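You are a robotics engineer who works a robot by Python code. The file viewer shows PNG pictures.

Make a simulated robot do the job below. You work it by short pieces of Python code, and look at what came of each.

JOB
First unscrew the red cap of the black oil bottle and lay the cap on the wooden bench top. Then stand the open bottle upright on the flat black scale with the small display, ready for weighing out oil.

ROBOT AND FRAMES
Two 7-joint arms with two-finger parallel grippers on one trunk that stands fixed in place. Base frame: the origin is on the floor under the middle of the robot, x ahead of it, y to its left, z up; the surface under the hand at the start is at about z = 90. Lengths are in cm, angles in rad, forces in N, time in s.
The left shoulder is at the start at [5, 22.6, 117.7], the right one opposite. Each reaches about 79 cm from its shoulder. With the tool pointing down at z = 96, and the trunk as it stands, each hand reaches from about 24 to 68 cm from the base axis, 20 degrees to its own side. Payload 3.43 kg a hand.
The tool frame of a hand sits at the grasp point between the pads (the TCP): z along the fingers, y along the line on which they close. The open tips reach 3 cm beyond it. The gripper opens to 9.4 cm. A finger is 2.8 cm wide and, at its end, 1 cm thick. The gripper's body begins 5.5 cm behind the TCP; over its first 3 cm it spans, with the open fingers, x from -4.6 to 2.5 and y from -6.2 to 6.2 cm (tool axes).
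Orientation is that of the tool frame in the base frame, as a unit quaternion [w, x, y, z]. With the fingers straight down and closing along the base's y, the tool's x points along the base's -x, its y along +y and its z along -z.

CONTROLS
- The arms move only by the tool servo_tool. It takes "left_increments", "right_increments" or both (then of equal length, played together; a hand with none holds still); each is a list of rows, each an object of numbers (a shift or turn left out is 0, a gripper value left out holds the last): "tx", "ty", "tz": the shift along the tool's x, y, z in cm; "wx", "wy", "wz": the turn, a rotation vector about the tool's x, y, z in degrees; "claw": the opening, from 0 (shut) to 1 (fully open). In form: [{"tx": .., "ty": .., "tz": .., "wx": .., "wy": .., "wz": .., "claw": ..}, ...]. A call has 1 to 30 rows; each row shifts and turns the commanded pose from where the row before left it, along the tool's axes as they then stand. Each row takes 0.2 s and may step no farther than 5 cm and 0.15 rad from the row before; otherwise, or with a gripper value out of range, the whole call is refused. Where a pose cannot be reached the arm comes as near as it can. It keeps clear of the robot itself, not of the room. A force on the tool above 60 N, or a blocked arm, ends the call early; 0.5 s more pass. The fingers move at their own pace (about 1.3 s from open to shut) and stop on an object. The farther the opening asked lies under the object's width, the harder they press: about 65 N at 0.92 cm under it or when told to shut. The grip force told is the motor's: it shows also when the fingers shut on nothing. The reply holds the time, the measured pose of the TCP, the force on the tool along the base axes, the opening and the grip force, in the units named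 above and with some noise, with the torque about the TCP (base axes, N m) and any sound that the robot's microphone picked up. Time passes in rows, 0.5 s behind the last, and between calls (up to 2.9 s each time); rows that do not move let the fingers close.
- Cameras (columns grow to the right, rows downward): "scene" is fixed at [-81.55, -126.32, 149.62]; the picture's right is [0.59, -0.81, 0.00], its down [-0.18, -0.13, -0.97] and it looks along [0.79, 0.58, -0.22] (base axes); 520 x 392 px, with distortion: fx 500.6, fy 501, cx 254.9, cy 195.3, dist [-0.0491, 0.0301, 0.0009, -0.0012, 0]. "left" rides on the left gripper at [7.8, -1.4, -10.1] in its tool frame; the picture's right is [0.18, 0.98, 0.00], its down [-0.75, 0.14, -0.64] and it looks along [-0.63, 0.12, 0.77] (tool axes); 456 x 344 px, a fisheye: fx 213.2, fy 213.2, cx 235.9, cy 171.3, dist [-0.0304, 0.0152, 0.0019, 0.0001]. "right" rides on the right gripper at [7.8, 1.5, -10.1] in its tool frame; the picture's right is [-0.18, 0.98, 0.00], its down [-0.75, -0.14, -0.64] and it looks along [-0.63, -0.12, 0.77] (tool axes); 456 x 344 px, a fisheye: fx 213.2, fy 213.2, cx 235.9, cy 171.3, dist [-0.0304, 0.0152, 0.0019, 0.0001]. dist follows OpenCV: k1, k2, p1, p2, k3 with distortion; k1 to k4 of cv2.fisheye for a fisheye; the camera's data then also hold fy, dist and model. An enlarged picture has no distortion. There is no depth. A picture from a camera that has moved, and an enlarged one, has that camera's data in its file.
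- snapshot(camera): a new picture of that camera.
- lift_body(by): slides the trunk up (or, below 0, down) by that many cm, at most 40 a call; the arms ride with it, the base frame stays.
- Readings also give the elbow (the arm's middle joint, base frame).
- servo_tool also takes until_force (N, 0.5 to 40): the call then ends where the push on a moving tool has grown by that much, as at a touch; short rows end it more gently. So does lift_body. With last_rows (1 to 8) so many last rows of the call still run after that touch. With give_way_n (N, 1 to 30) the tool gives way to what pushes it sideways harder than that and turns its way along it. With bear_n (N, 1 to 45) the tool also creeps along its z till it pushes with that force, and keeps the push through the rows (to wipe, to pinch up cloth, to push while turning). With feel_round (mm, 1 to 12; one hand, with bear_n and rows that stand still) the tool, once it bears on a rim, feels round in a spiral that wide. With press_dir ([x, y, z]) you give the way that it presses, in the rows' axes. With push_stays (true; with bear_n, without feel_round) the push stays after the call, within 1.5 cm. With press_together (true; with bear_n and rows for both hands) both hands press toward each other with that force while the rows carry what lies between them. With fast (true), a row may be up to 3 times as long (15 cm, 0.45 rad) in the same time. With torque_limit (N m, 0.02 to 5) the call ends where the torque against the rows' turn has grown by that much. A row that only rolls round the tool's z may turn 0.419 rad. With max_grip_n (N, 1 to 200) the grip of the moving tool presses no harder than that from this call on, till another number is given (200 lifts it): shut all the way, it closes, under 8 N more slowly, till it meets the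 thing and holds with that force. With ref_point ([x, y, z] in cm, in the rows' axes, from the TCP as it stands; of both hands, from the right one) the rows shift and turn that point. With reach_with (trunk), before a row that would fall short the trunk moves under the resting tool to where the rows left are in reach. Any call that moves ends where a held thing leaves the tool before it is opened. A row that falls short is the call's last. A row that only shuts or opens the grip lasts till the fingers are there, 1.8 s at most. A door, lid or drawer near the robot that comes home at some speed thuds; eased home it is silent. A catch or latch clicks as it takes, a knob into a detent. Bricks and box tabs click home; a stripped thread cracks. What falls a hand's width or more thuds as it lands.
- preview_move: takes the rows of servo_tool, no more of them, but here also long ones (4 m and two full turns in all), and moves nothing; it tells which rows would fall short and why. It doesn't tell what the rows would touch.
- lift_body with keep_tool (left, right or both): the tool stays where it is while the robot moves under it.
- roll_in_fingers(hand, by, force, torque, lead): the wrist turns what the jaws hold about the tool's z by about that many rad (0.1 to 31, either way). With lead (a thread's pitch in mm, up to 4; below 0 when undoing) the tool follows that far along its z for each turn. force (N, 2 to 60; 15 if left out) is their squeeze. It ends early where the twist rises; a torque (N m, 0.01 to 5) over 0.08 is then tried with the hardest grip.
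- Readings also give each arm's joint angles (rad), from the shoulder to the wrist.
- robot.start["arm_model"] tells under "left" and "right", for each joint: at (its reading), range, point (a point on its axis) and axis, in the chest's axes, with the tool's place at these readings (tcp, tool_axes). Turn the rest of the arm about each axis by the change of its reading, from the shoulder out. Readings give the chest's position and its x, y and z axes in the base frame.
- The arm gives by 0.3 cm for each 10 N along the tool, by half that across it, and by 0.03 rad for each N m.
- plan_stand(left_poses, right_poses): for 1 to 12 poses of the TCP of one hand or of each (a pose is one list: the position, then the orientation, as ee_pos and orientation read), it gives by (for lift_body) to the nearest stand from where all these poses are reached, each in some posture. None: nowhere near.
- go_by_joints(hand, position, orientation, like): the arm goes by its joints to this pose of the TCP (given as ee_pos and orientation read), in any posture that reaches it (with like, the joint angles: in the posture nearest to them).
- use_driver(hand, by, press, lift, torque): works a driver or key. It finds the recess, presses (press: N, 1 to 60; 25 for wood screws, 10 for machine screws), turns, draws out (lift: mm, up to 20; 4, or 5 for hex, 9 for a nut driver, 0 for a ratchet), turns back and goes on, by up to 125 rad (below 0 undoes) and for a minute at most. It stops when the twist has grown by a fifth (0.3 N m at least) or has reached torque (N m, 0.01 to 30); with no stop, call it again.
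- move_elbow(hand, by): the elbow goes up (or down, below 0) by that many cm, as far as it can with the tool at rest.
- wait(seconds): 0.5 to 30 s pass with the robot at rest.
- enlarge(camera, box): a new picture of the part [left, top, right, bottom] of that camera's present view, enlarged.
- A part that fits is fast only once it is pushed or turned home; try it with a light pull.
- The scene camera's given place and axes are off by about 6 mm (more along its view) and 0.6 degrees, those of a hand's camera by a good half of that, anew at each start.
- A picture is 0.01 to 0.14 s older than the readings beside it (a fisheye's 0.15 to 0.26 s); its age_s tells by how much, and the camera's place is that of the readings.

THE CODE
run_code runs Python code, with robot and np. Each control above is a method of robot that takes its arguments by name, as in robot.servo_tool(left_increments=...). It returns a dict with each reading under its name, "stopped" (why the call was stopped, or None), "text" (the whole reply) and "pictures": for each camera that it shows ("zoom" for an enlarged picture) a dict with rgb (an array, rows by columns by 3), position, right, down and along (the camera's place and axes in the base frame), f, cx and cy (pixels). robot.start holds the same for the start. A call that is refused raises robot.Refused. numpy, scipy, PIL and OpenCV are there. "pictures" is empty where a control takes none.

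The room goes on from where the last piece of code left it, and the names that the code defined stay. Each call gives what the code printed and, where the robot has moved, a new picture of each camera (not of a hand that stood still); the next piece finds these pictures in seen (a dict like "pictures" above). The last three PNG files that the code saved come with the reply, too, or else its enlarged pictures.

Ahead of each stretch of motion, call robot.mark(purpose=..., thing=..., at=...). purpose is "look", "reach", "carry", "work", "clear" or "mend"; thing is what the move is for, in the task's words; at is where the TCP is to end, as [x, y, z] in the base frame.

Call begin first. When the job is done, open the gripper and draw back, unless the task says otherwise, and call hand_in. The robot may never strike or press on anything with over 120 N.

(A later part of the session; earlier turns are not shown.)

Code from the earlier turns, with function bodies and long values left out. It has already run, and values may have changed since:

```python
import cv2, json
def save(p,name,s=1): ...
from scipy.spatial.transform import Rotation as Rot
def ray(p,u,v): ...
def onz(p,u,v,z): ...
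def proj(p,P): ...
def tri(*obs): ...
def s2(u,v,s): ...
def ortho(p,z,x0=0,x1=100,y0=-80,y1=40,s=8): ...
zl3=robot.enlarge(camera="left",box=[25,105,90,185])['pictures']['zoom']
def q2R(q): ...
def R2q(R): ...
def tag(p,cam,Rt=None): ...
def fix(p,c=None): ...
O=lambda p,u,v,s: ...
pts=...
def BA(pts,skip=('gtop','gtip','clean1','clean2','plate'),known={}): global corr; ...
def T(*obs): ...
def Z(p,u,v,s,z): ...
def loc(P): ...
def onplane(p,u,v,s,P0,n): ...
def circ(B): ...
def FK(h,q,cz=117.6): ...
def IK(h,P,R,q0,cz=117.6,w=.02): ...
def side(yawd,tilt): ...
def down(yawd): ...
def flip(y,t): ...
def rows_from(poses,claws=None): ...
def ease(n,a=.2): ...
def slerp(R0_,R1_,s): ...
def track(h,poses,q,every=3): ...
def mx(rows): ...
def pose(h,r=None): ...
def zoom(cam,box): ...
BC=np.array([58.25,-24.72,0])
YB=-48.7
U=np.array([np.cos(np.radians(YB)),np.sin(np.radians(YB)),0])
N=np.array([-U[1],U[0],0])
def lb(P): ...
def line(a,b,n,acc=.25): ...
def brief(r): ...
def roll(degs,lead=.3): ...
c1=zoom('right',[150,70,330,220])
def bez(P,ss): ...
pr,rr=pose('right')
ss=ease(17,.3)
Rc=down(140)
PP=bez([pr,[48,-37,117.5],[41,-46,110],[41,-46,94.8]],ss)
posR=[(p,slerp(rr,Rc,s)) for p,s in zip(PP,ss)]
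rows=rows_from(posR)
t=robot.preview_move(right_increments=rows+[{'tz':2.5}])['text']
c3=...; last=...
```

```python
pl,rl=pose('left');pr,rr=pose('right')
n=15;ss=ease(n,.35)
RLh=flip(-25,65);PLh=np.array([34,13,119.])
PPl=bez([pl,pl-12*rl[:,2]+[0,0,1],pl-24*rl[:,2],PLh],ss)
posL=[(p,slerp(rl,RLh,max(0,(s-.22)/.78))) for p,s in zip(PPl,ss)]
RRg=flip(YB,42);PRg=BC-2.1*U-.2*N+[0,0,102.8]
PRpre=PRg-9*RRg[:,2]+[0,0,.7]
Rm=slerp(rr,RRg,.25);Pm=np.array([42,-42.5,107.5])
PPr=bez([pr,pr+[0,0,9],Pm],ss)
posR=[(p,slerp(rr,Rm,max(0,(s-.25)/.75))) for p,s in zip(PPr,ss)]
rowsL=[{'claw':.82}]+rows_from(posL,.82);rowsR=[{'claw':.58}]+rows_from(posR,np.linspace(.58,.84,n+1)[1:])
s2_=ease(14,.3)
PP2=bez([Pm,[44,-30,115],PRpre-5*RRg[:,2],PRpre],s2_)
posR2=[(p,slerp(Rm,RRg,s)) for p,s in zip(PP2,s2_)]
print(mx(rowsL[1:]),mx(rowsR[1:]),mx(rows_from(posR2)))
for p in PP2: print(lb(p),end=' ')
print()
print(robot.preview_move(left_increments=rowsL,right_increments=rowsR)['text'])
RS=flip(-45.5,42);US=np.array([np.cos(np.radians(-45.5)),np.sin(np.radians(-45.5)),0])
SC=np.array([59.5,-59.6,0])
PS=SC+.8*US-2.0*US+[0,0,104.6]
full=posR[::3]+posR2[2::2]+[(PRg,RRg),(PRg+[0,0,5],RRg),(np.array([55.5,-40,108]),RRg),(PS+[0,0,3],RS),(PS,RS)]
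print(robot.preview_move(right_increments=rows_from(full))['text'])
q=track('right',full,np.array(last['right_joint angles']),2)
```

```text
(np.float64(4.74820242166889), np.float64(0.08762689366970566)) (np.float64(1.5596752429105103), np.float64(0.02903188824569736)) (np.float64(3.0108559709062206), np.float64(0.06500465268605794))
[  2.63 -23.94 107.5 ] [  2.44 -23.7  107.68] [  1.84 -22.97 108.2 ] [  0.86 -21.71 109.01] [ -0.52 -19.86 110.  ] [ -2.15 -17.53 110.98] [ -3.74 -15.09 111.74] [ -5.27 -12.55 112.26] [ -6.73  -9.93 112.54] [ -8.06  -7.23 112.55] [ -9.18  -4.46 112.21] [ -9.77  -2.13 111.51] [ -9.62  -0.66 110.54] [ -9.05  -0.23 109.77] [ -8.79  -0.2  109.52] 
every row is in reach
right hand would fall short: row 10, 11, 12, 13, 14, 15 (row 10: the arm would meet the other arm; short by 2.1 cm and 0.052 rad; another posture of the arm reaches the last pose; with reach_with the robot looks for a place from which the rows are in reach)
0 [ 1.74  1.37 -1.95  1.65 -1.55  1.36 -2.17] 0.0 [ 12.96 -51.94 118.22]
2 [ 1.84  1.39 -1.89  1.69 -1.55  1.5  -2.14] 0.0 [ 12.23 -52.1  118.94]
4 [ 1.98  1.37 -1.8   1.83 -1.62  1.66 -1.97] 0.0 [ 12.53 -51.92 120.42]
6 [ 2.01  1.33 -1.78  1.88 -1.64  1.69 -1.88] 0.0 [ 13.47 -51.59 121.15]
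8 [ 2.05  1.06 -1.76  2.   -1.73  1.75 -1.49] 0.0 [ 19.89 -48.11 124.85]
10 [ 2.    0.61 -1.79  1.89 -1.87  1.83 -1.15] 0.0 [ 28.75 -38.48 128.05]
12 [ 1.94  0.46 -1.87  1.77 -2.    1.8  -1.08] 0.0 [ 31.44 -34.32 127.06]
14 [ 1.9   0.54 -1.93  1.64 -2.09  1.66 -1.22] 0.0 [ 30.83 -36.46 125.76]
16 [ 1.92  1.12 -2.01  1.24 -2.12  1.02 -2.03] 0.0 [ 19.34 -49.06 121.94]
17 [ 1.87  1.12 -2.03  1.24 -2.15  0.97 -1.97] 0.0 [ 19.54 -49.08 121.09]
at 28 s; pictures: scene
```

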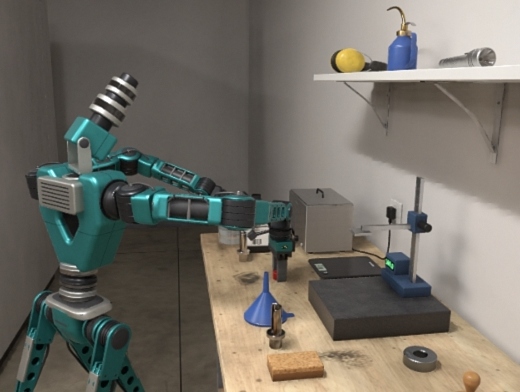

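```python
robot.mark(purpose="clear",thing="red cap (right hand) and oil bottle (left hand)",at=[float(x) for x in Pm])
last=robot.servo_tool(left_increments=rowsL,right_increments=rowsR);brief(last)
if not last['stopped']:
    full=posR2[::2]+[(PRg,RRg),(PRg+[0,0,5],RRg),(np.array([55.5,-40,108]),RRg),(PS+[0,0,3],RS),(PS,RS)]
    t=robot.preview_move(right_increments=rows_from(full))['text'];print(t)
    if 'every row is in reach' in t:
        robot.mark(purpose="reach",thing="open black oil bottle",at=[float(x) for x in PRg])
        last=robot.servo_tool(right_increments=rows_from([pose('right')]+posR2[1:],.84));brief(last)
        d1=zoom('right',[140,60,330,210]);d3=zoom('scene',[185,150,315,295]);save(d1,'d1.png',2);save(d3,'d3.png',2.5)
```

```text
t 32.1 stopped None
left [33.91, 12.79, 119.06] [-44.24   6.47 119.06] F [0.7, -0.3, 0.6] M [-0.01, -0.01, 0.02] gap 7.67 0.0 [2.503, 0.862, -1.81, 2.253, -1.155, 1.323, -2.213]
right [42.16, -42.4, 107.43] [  2.66 -23.76 107.43] F [0.3, 0.1, 0.1] M [-0.06, 0.0, 0.02] gap 7.92 0.0 [1.963, 1.351, -1.742, 1.847, -1.632, 1.691, -1.937]
left joints allow a turn about the tool's z of: [0.873, -5.411]
right joints allow a turn about the tool's z of: [4.887, -1.047]
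every row is in reach
t 35.4 stopped None
left [33.94, 12.78, 119.04] [-44.22   6.49 119.04] F [0.6, 0.5, -0.5] M [0.01, -0.04, -0.02] gap 7.67 0.1 [2.503, 0.86, -1.81, 2.251, -1.155, 1.323, -2.213]
right [52.09, -18.38, 109.7] [ -8.83  -0.44 109.7 ] F [0.2, -0.2, -0.1] M [-0.01, -0.01, -0.01] gap 7.92 0.1 [2.032, 0.438, -1.983, 1.778, -1.925, 1.724, -1.04]
right joints allow a turn about the tool's z of: [4.189, -1.92]
at 35 s; pictures: scene, right, left, d1.png, d3.png
```

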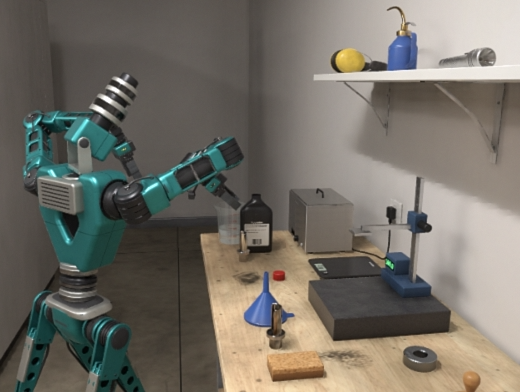

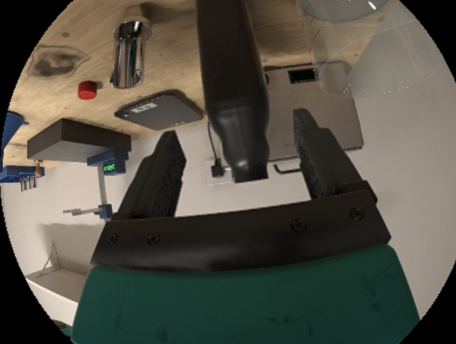

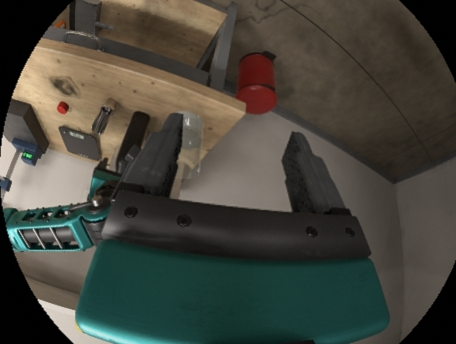

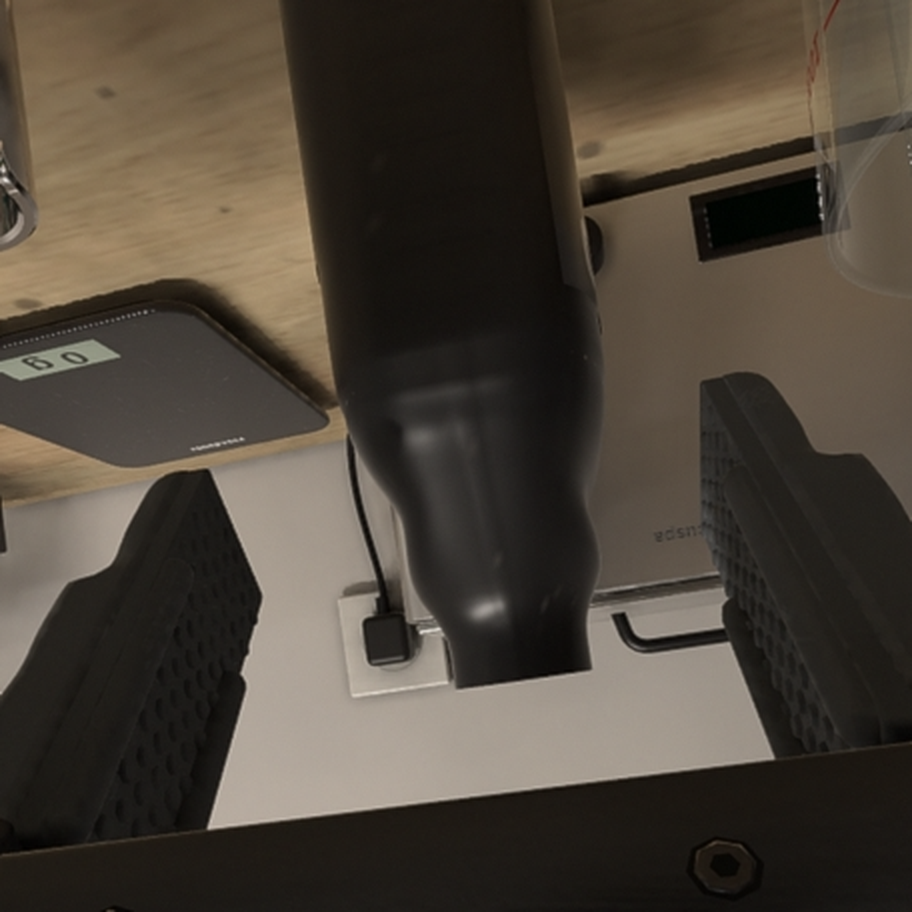

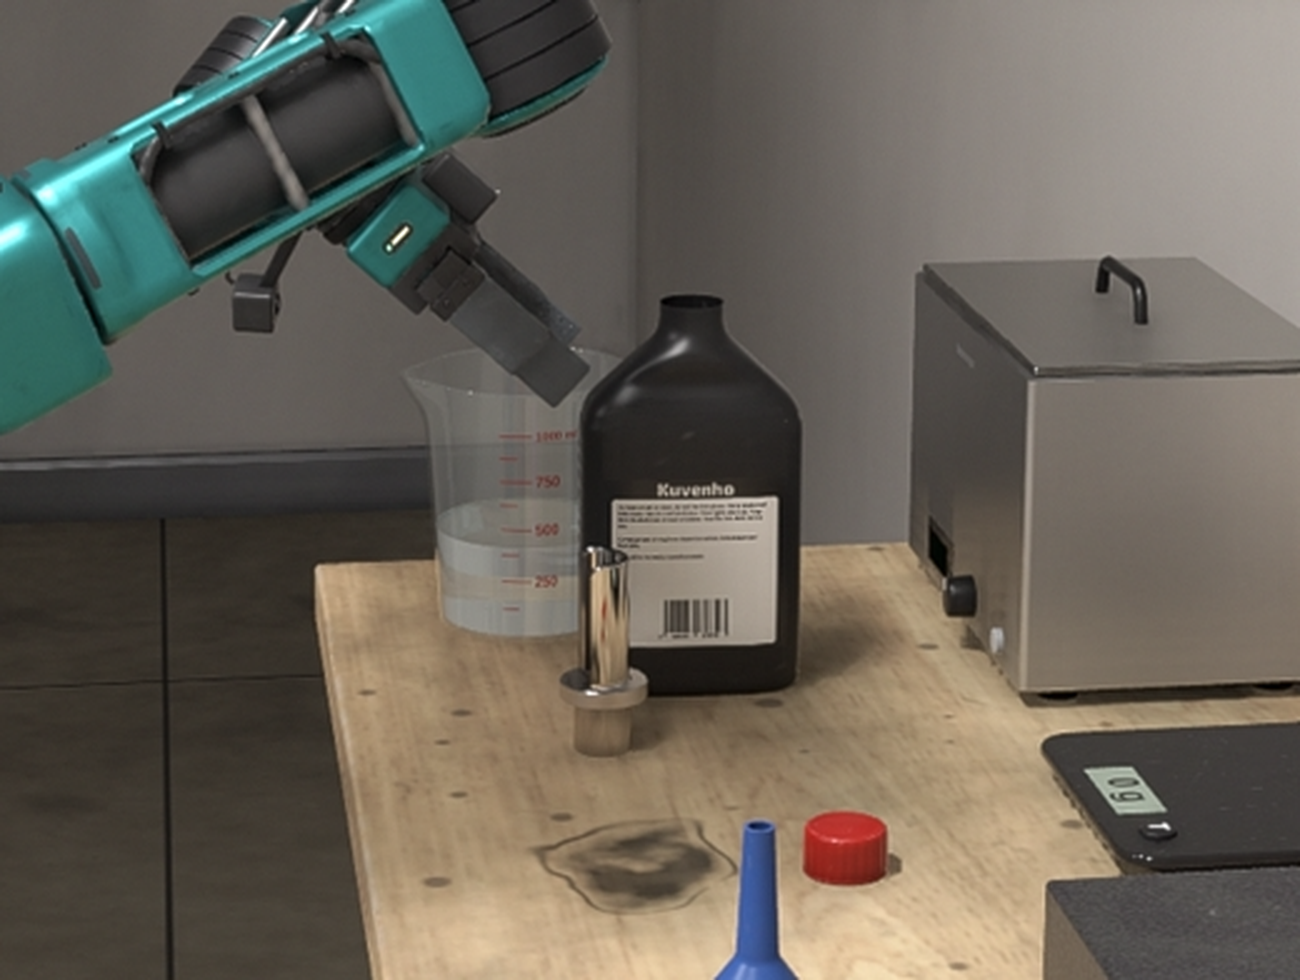

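```python
pr,rr=pose('right')
for n,uv,u in [('bodyL',(335,385),-4.5),('bodyR',(603,345),-4.5),('neckL',(456,688),0),('neckR',(592,669),0)]:
    print(n,lb(onplane(d1,*uv,2,BC+u*U,U)))
for uv in [(209,469),(700,381)]:
    P=onplane(d1,*uv,2,pr+2.8*rr[:,2],rr[:,2]);print('tip',rr.T@(P-pr),lb(P))
print(np.degrees(Rot.from_matrix(rr.T@RRg).as_rotvec()))
for n in ('clean1','clean2','d1','d2','btn','logo'): P=T(*pts[n])[0];print(n,P,lb(P))
im=ortho(fix(zl3),92.2,40,80,-80,-40,16)
NS=np.array([-US[1],US[0],0]);CB=SC+1.0*US
poly=np.array([[(-40-p[1])*16,(80-p[0])*16] for p in [CB+a*5.8*US+b*3.05*NS for a,b in((1,1),(1,-1),(-1,-1),(-1,1))]]).astype(np.int32)
cv2.polylines(im,[poly],True,(255,0,0),2);save(im,'o1.png');print(lb(CB))
```

```text
bodyL [ -4.5   -3.06 104.67]
bodyR [ -4.5    2.3  104.86]
neckL [ -0.    -2.08 111.11]
neckR [  0.     1.32 111.11]
tip [ 1.32 -4.22  2.8 ] [ -7.63  -4.65 106.83]
tip [1.38 3.8  2.8 ] [ -7.65   3.37 106.82]
[ 0.09  0.23 -0.26]
clean1 [ 65.14 -41.59 108.49] [ 17.22  -5.96 108.49]
clean2 [ 76.89 -53.72 108.33] [ 34.09  -5.14 108.33]
d1 [ 54.95 -50.98  92.24] [ 17.55 -19.81  92.24]
d2 [ 56.68 -52.69  92.21] [ 19.98 -19.64  92.21]
btn [ 49.71 -57.85  92.52] [ 19.26 -28.28  92.52]
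logo [ 65.96 -66.34  92.23] [ 36.36 -21.68  92.23]
[ 28.03 -22.03   0.  ]
at 35 s; pictures: o1.png
```

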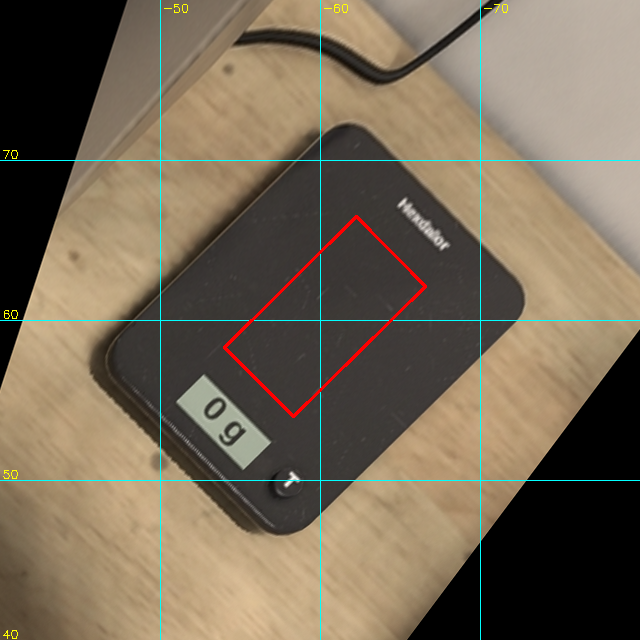

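```python
PRg=BC-2.15*U-.2*N+[0,0,102.85]
posR=line(pose('right'),(PRg,RRg),9)
last=robot.servo_tool(right_increments=rows_from(posR,.84)+[{'claw':0},{}],max_grip_n=55);brief(last)
d3=zoom('scene',[195,160,295,260]);save(d3,'d3.png',2.5)
from scipy.interpolate import CubicSpline
W=np.array([[0,0,0],[.5,0,2.5],[3.6,-1.6,5.2],[7,-8,6],[11.5,-15.5,6],[19,-20.3,5.8],[26.3,-21.8,4.6],[28.03,-21.9,3.0]])
tt=np.r_[0,np.cumsum(np.linalg.norm(np.diff(W,axis=0),axis=1))];cs=CubicSpline(tt/tt[-1],W,bc_type='natural')
ss=ease(24,.25);Q=cs(ss)
def dbox(c,p): 
    d=np.maximum(np.abs(np.array(p)-c[:2])-[5.8,3.05],0);return np.linalg.norm(d)
print(tt[-1],'punch',min(dbox(c,(-5.4,-10.1)) for c in Q)-2.2,'cleaner',min(dbox(c,(17.2,-6)) for c in Q),min(dbox(c,(15,1)) for c in Q))
```

```text
t 38.6 stopped None
left [33.92, 12.77, 119.04] [-44.22   6.47 119.04] F [-0.3, 0.0, -0.4] M [0.03, 0.02, -0.01] gap 7.67 0.0 [2.503, 0.86, -1.81, 2.251, -1.155, 1.323, -2.213]
right [56.65, -23.34, 102.71] [ -2.09  -0.29 102.71] F [0.6, -1.9, 1.2] M [0.08, -0.03, 0.01] gap 6.09 51.2 [1.895, 0.487, -2.087, 1.641, -2.079, 1.548, -1.101]
right joints allow a turn about the tool's z of: [4.538, -1.92]
41.81220594219873 punch 3.6428299395484647 cleaner 3.680019685985662 4.3862909582679634
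at 39 s; pictures: scene, right, d3.png
```

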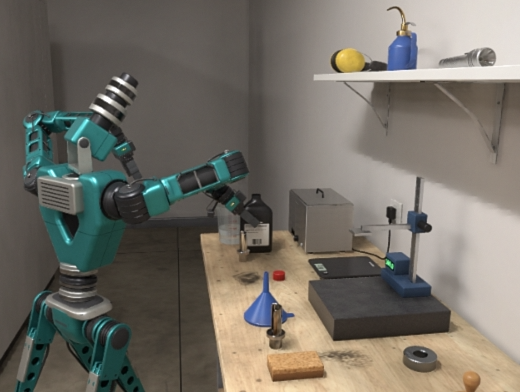

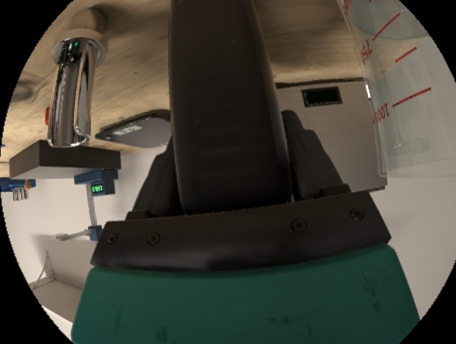

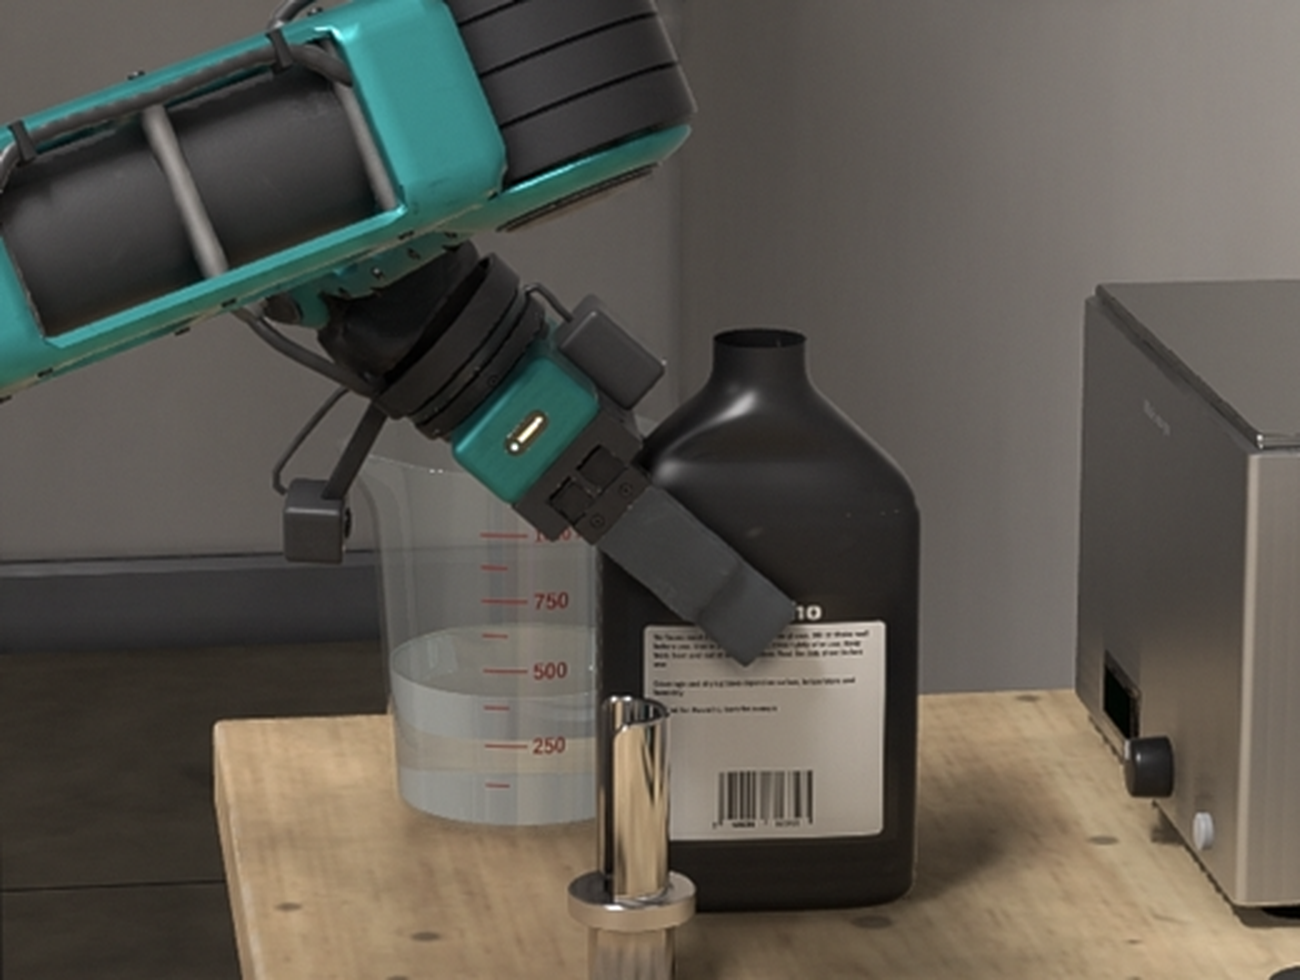

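```python
W[-1,2]=3.4;W[-2,2]=4.8;cs=CubicSpline(tt/tt[-1],W,bc_type='natural');ss=ease(24,.25);Q=cs(ss)
off=PRg-BC;posR=[]
for s,c in zip(ss,Q):
    Rz=Rot.from_euler('z',(-45.5-YB)*s,degrees=True).as_matrix()
    posR.append((BC+c[0]*U+c[1]*N+[0,0,c[2]]+Rz@off,Rz@RRg))
rows=rows_from(posR);print(mx(rows),posR[-1][0])
t=robot.preview_move(right_increments=rows)['text'];print(t)
if 'every row is in reach' in t:
    robot.mark(purpose="carry",thing="open oil bottle onto the flat black scale",at=[float(x) for x in posR[-1][0]-[0,0,1.55]])
    last=robot.servo_tool(right_increments=rows);brief(last)
    d3=zoom('scene',[290,180,400,290]);save(d3,'d3.png',2.5)
```

```text
(np.float64(2.4585459790955624), np.float64(0.003102807559101085)) [ 58.65 -58.84 106.25]
every row is in reach
t 44.4 stopped None
left [33.96, 12.81, 119.04] [-44.23   6.52 119.04] F [0.7, -0.2, 0.2] M [-0.03, 0.0, -0.01] gap 7.67 0.1 [2.503, 0.86, -1.808, 2.25, -1.152, 1.325, -2.215]
right [58.76, -58.79, 106.41] [ 25.93 -22.1  106.41] F [0.4, 0.3, -8.1] M [0.15, 0.13, 0.0] gap 6.08 50.4 [1.953, 1.103, -2.103, 1.239, -2.101, 0.986, -1.991]
right joints allow a turn about the tool's z of: [5.061, -1.047]
at 44 s; pictures: scene, right, d3.png
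```

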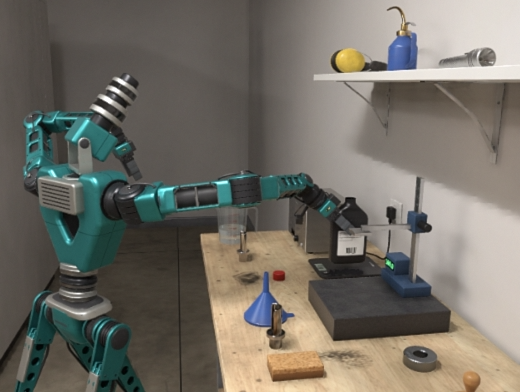

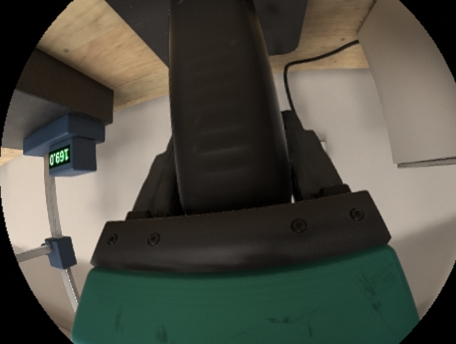

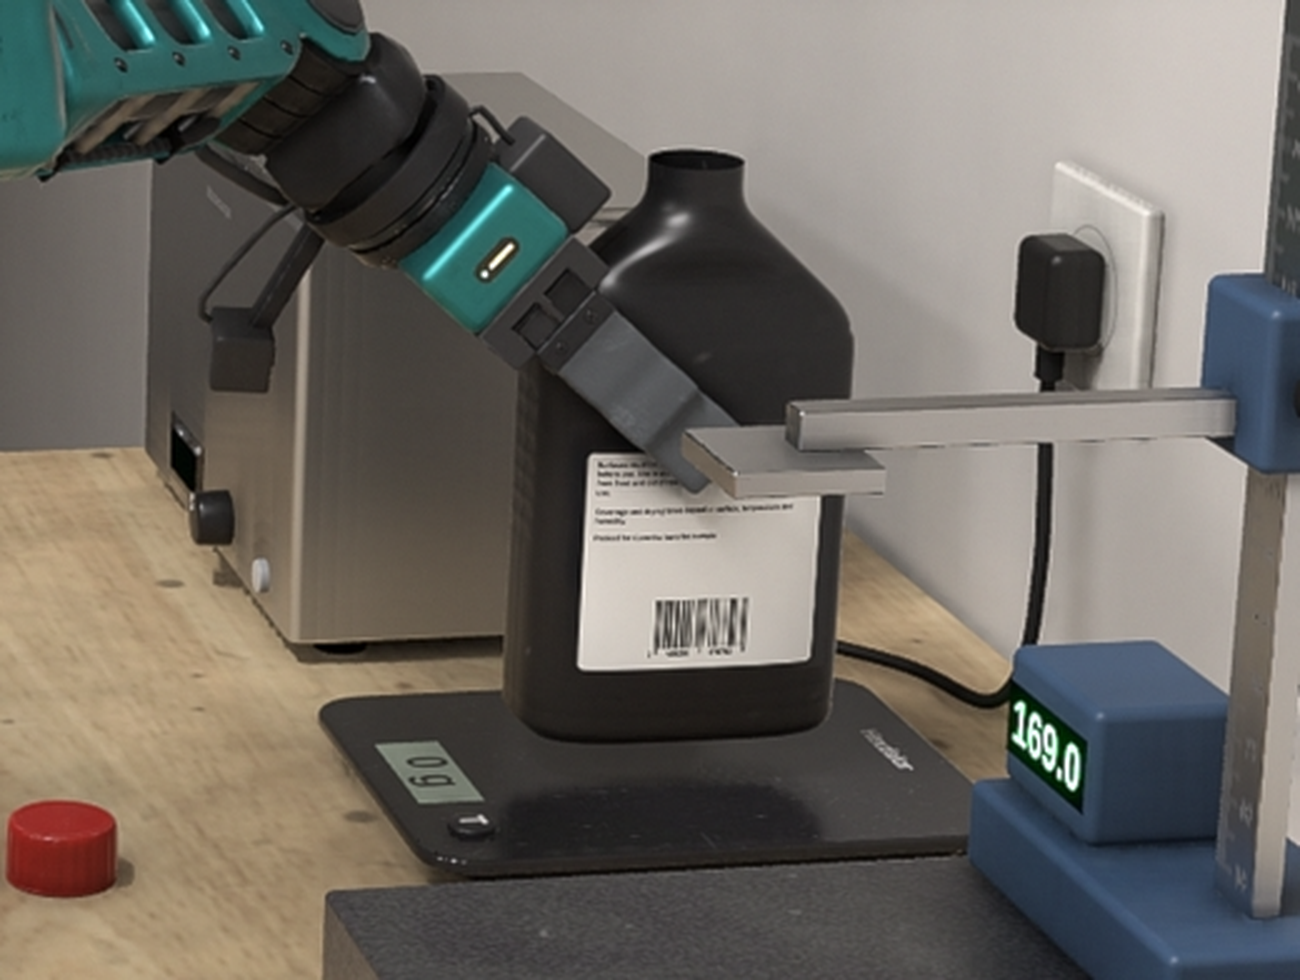

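```python
Rr=posR[-1][1]
def sh(v,R): return dict(zip(['tx','ty','tz'],map(float,R.T@np.array(v,float))))
last=robot.servo_tool(right_increments=[sh([0,0,-.35],Rr)]*3+[sh([0,0,-.15],Rr)]*11,until_force=6.5);brief(last)
d3=zoom('scene',[290,180,400,290]);save(d3,'d3.png',2.5)
```

```text
t 47.1 stopped stopped in row 11 (right hand): the force on the tool changed by as much as was asked; the commanded pose now lies on the row's line, as far along as the tool got
left [33.93, 12.85, 119.04] [-44.28   6.53 119.04] F [-0.4, -0.2, -0.2] M [-0.01, 0.0, 0.01] gap 7.67 0.2 [2.501, 0.86, -1.81, 2.251, -1.155, 1.323, -2.213]
right [58.65, -58.69, 104.67] [ 25.78 -22.12 104.67] F [-1.0, 0.6, -4.1] M [0.04, 0.02, 0.01] gap 6.08 50.5 [1.934, 1.101, -2.14, 1.246, -2.119, 0.946, -1.944]
right joints allow a turn about the tool's z of: [5.061, -1.047]
stopped in row 11 (right hand): the force on the tool changed by as much as was asked; the commanded pose now lies on the row's line, as far along as the tool got
at 47 s; pictures: scene, right, d3.png
```

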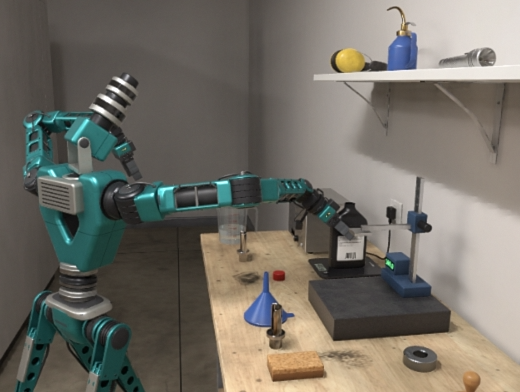

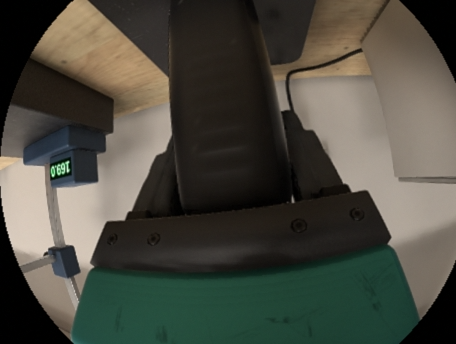

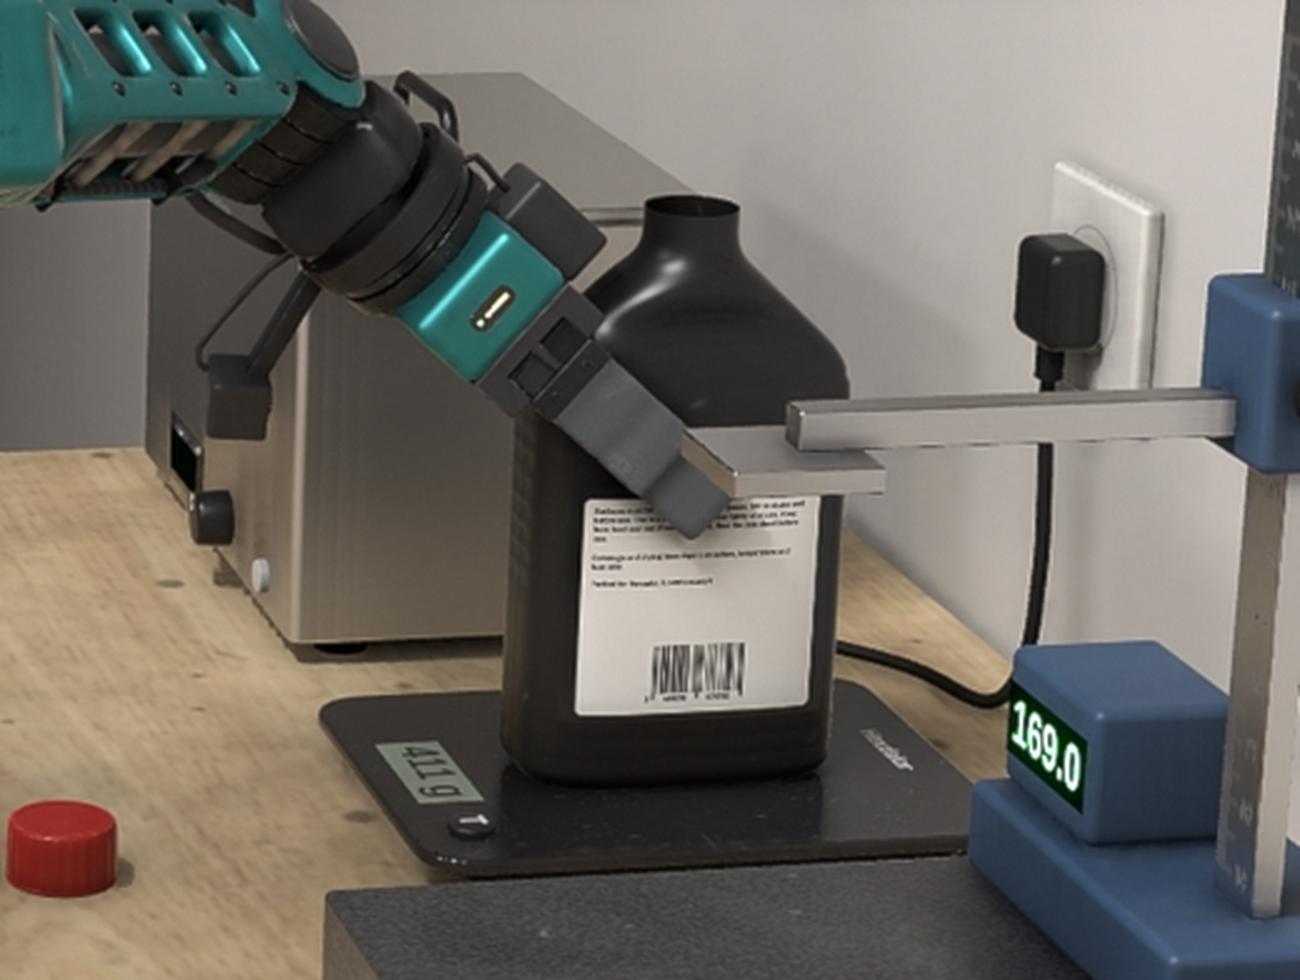

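```python
pr,rr=pose('right')
Pend=pr-18*rr[:,2]
rows=[sh([0,0,-.1],rr),{'claw':.95}]+rows_from(line((pr,rr),(Pend,rr),11,.35),.95)
t=robot.preview_move(right_increments=rows)['text'];print(t)
if 'every row is in reach' in t:
    robot.mark(purpose="clear",thing="open oil bottle on the scale",at=[float(x) for x in Pend])
    last=robot.servo_tool(right_increments=rows);brief(last)
    d3=zoom('scene',[270,185,400,295]);save(d3,'d3.png',2.5)
    e3=zoom('scene',[208,185,288,265]);save(e3,'e3.png',2.5)
    sn=robot.snapshot(camera='scene')['pictures']['scene'];save(sn,'s.png',2)
```

```text
every row is in reach
t 51.0 stopped None
left [34.07, 12.81, 119.06] [-44.15   6.6  119.06] F [0.0, -0.1, 0.6] M [-0.02, -0.01, 0.0] gap 7.67 0.1 [2.501, 0.86, -1.81, 2.251, -1.155, 1.323, -2.213]
right [49.41, -49.05, 116.45] [ 12.44 -22.7  116.45] F [0.9, -0.1, 0.5] M [0.01, -0.03, -0.01] gap 8.91 0.1 [2.253, 1.293, -1.997, 1.815, -2.142, 1.499, -1.892]
right joints allow a turn about the tool's z of: [4.887, -1.047]
at 51 s; pictures: scene, right, d3.png, e3.png, s.png
```

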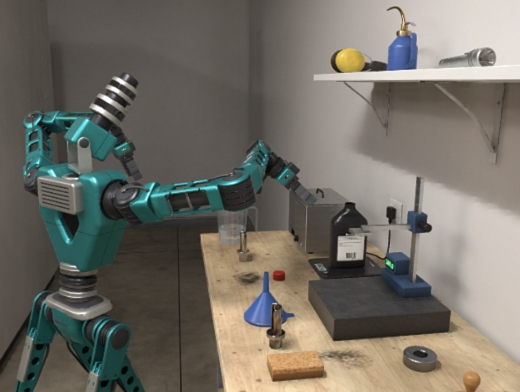

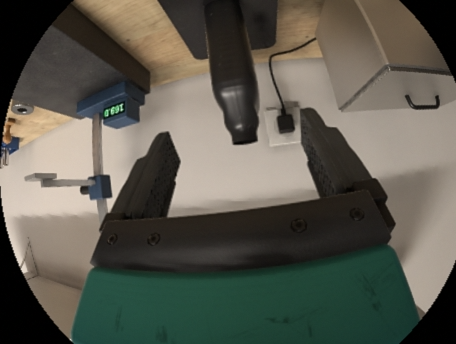

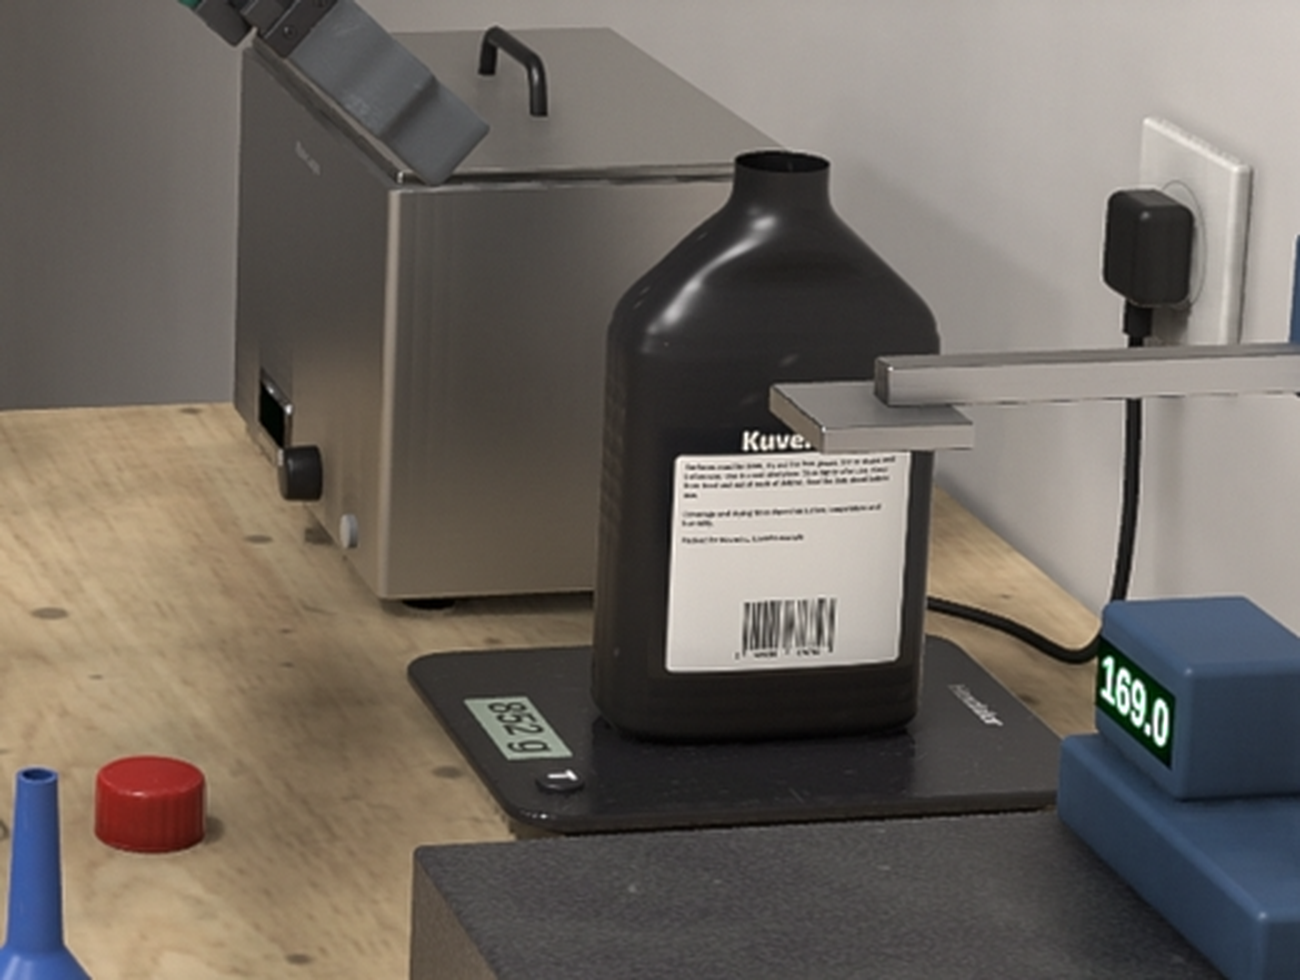

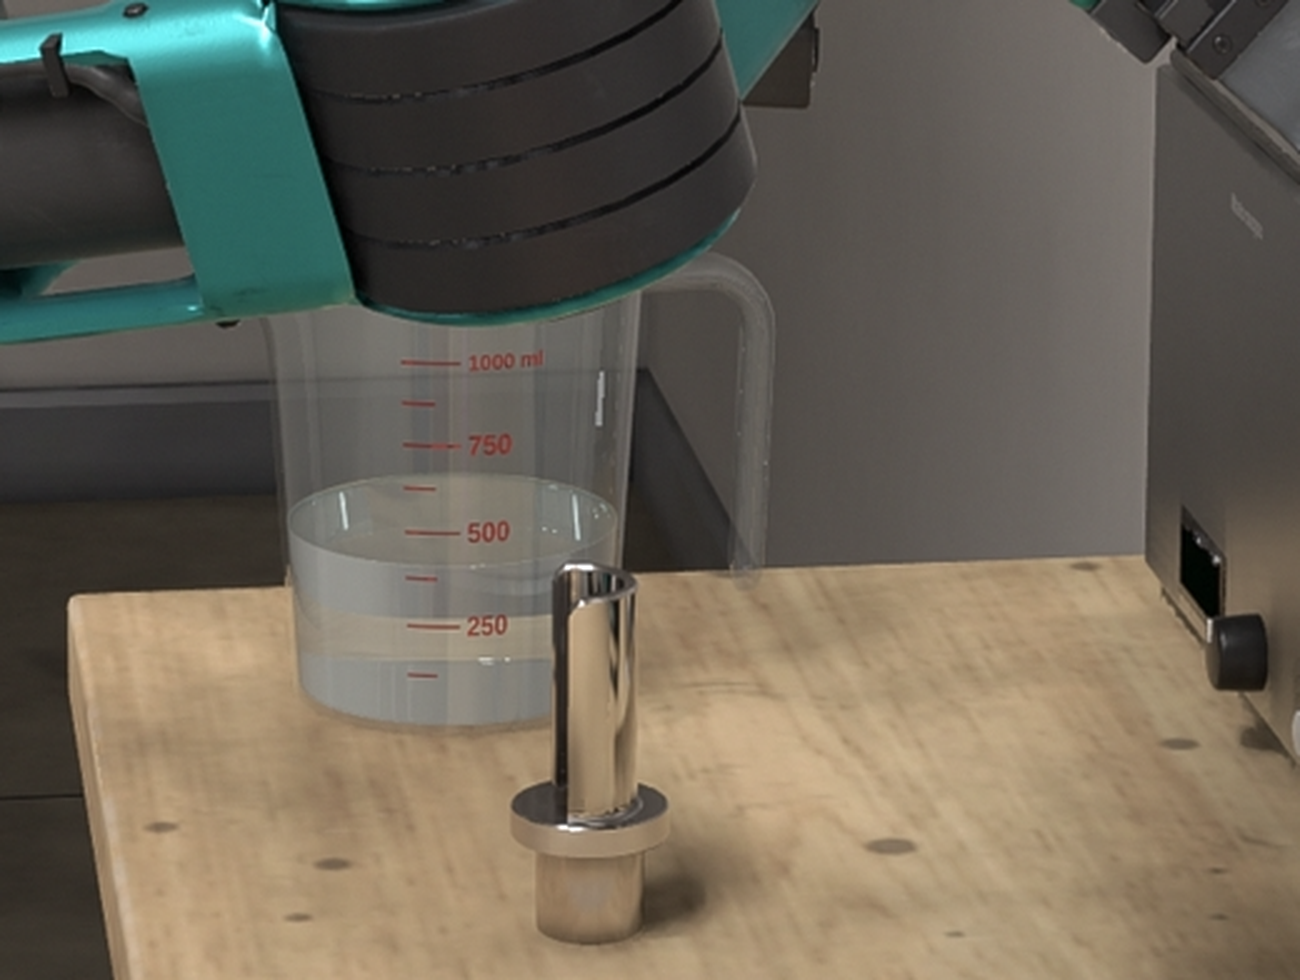

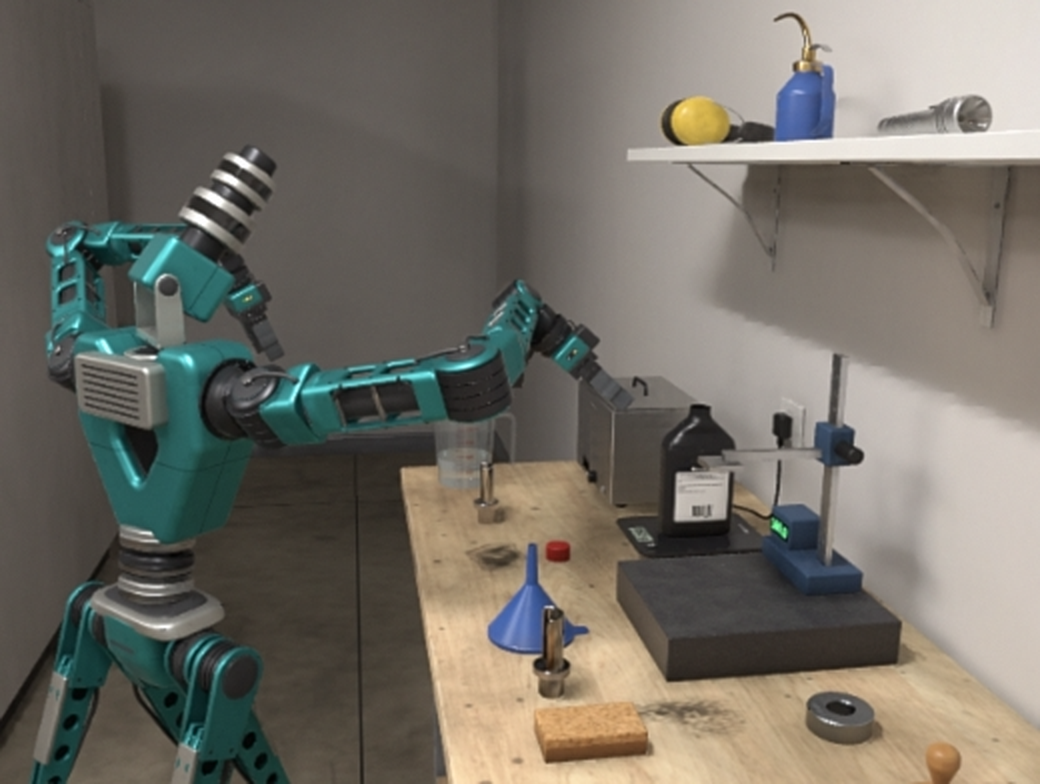

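Request:
hand_in()

```text
Handed in.
```

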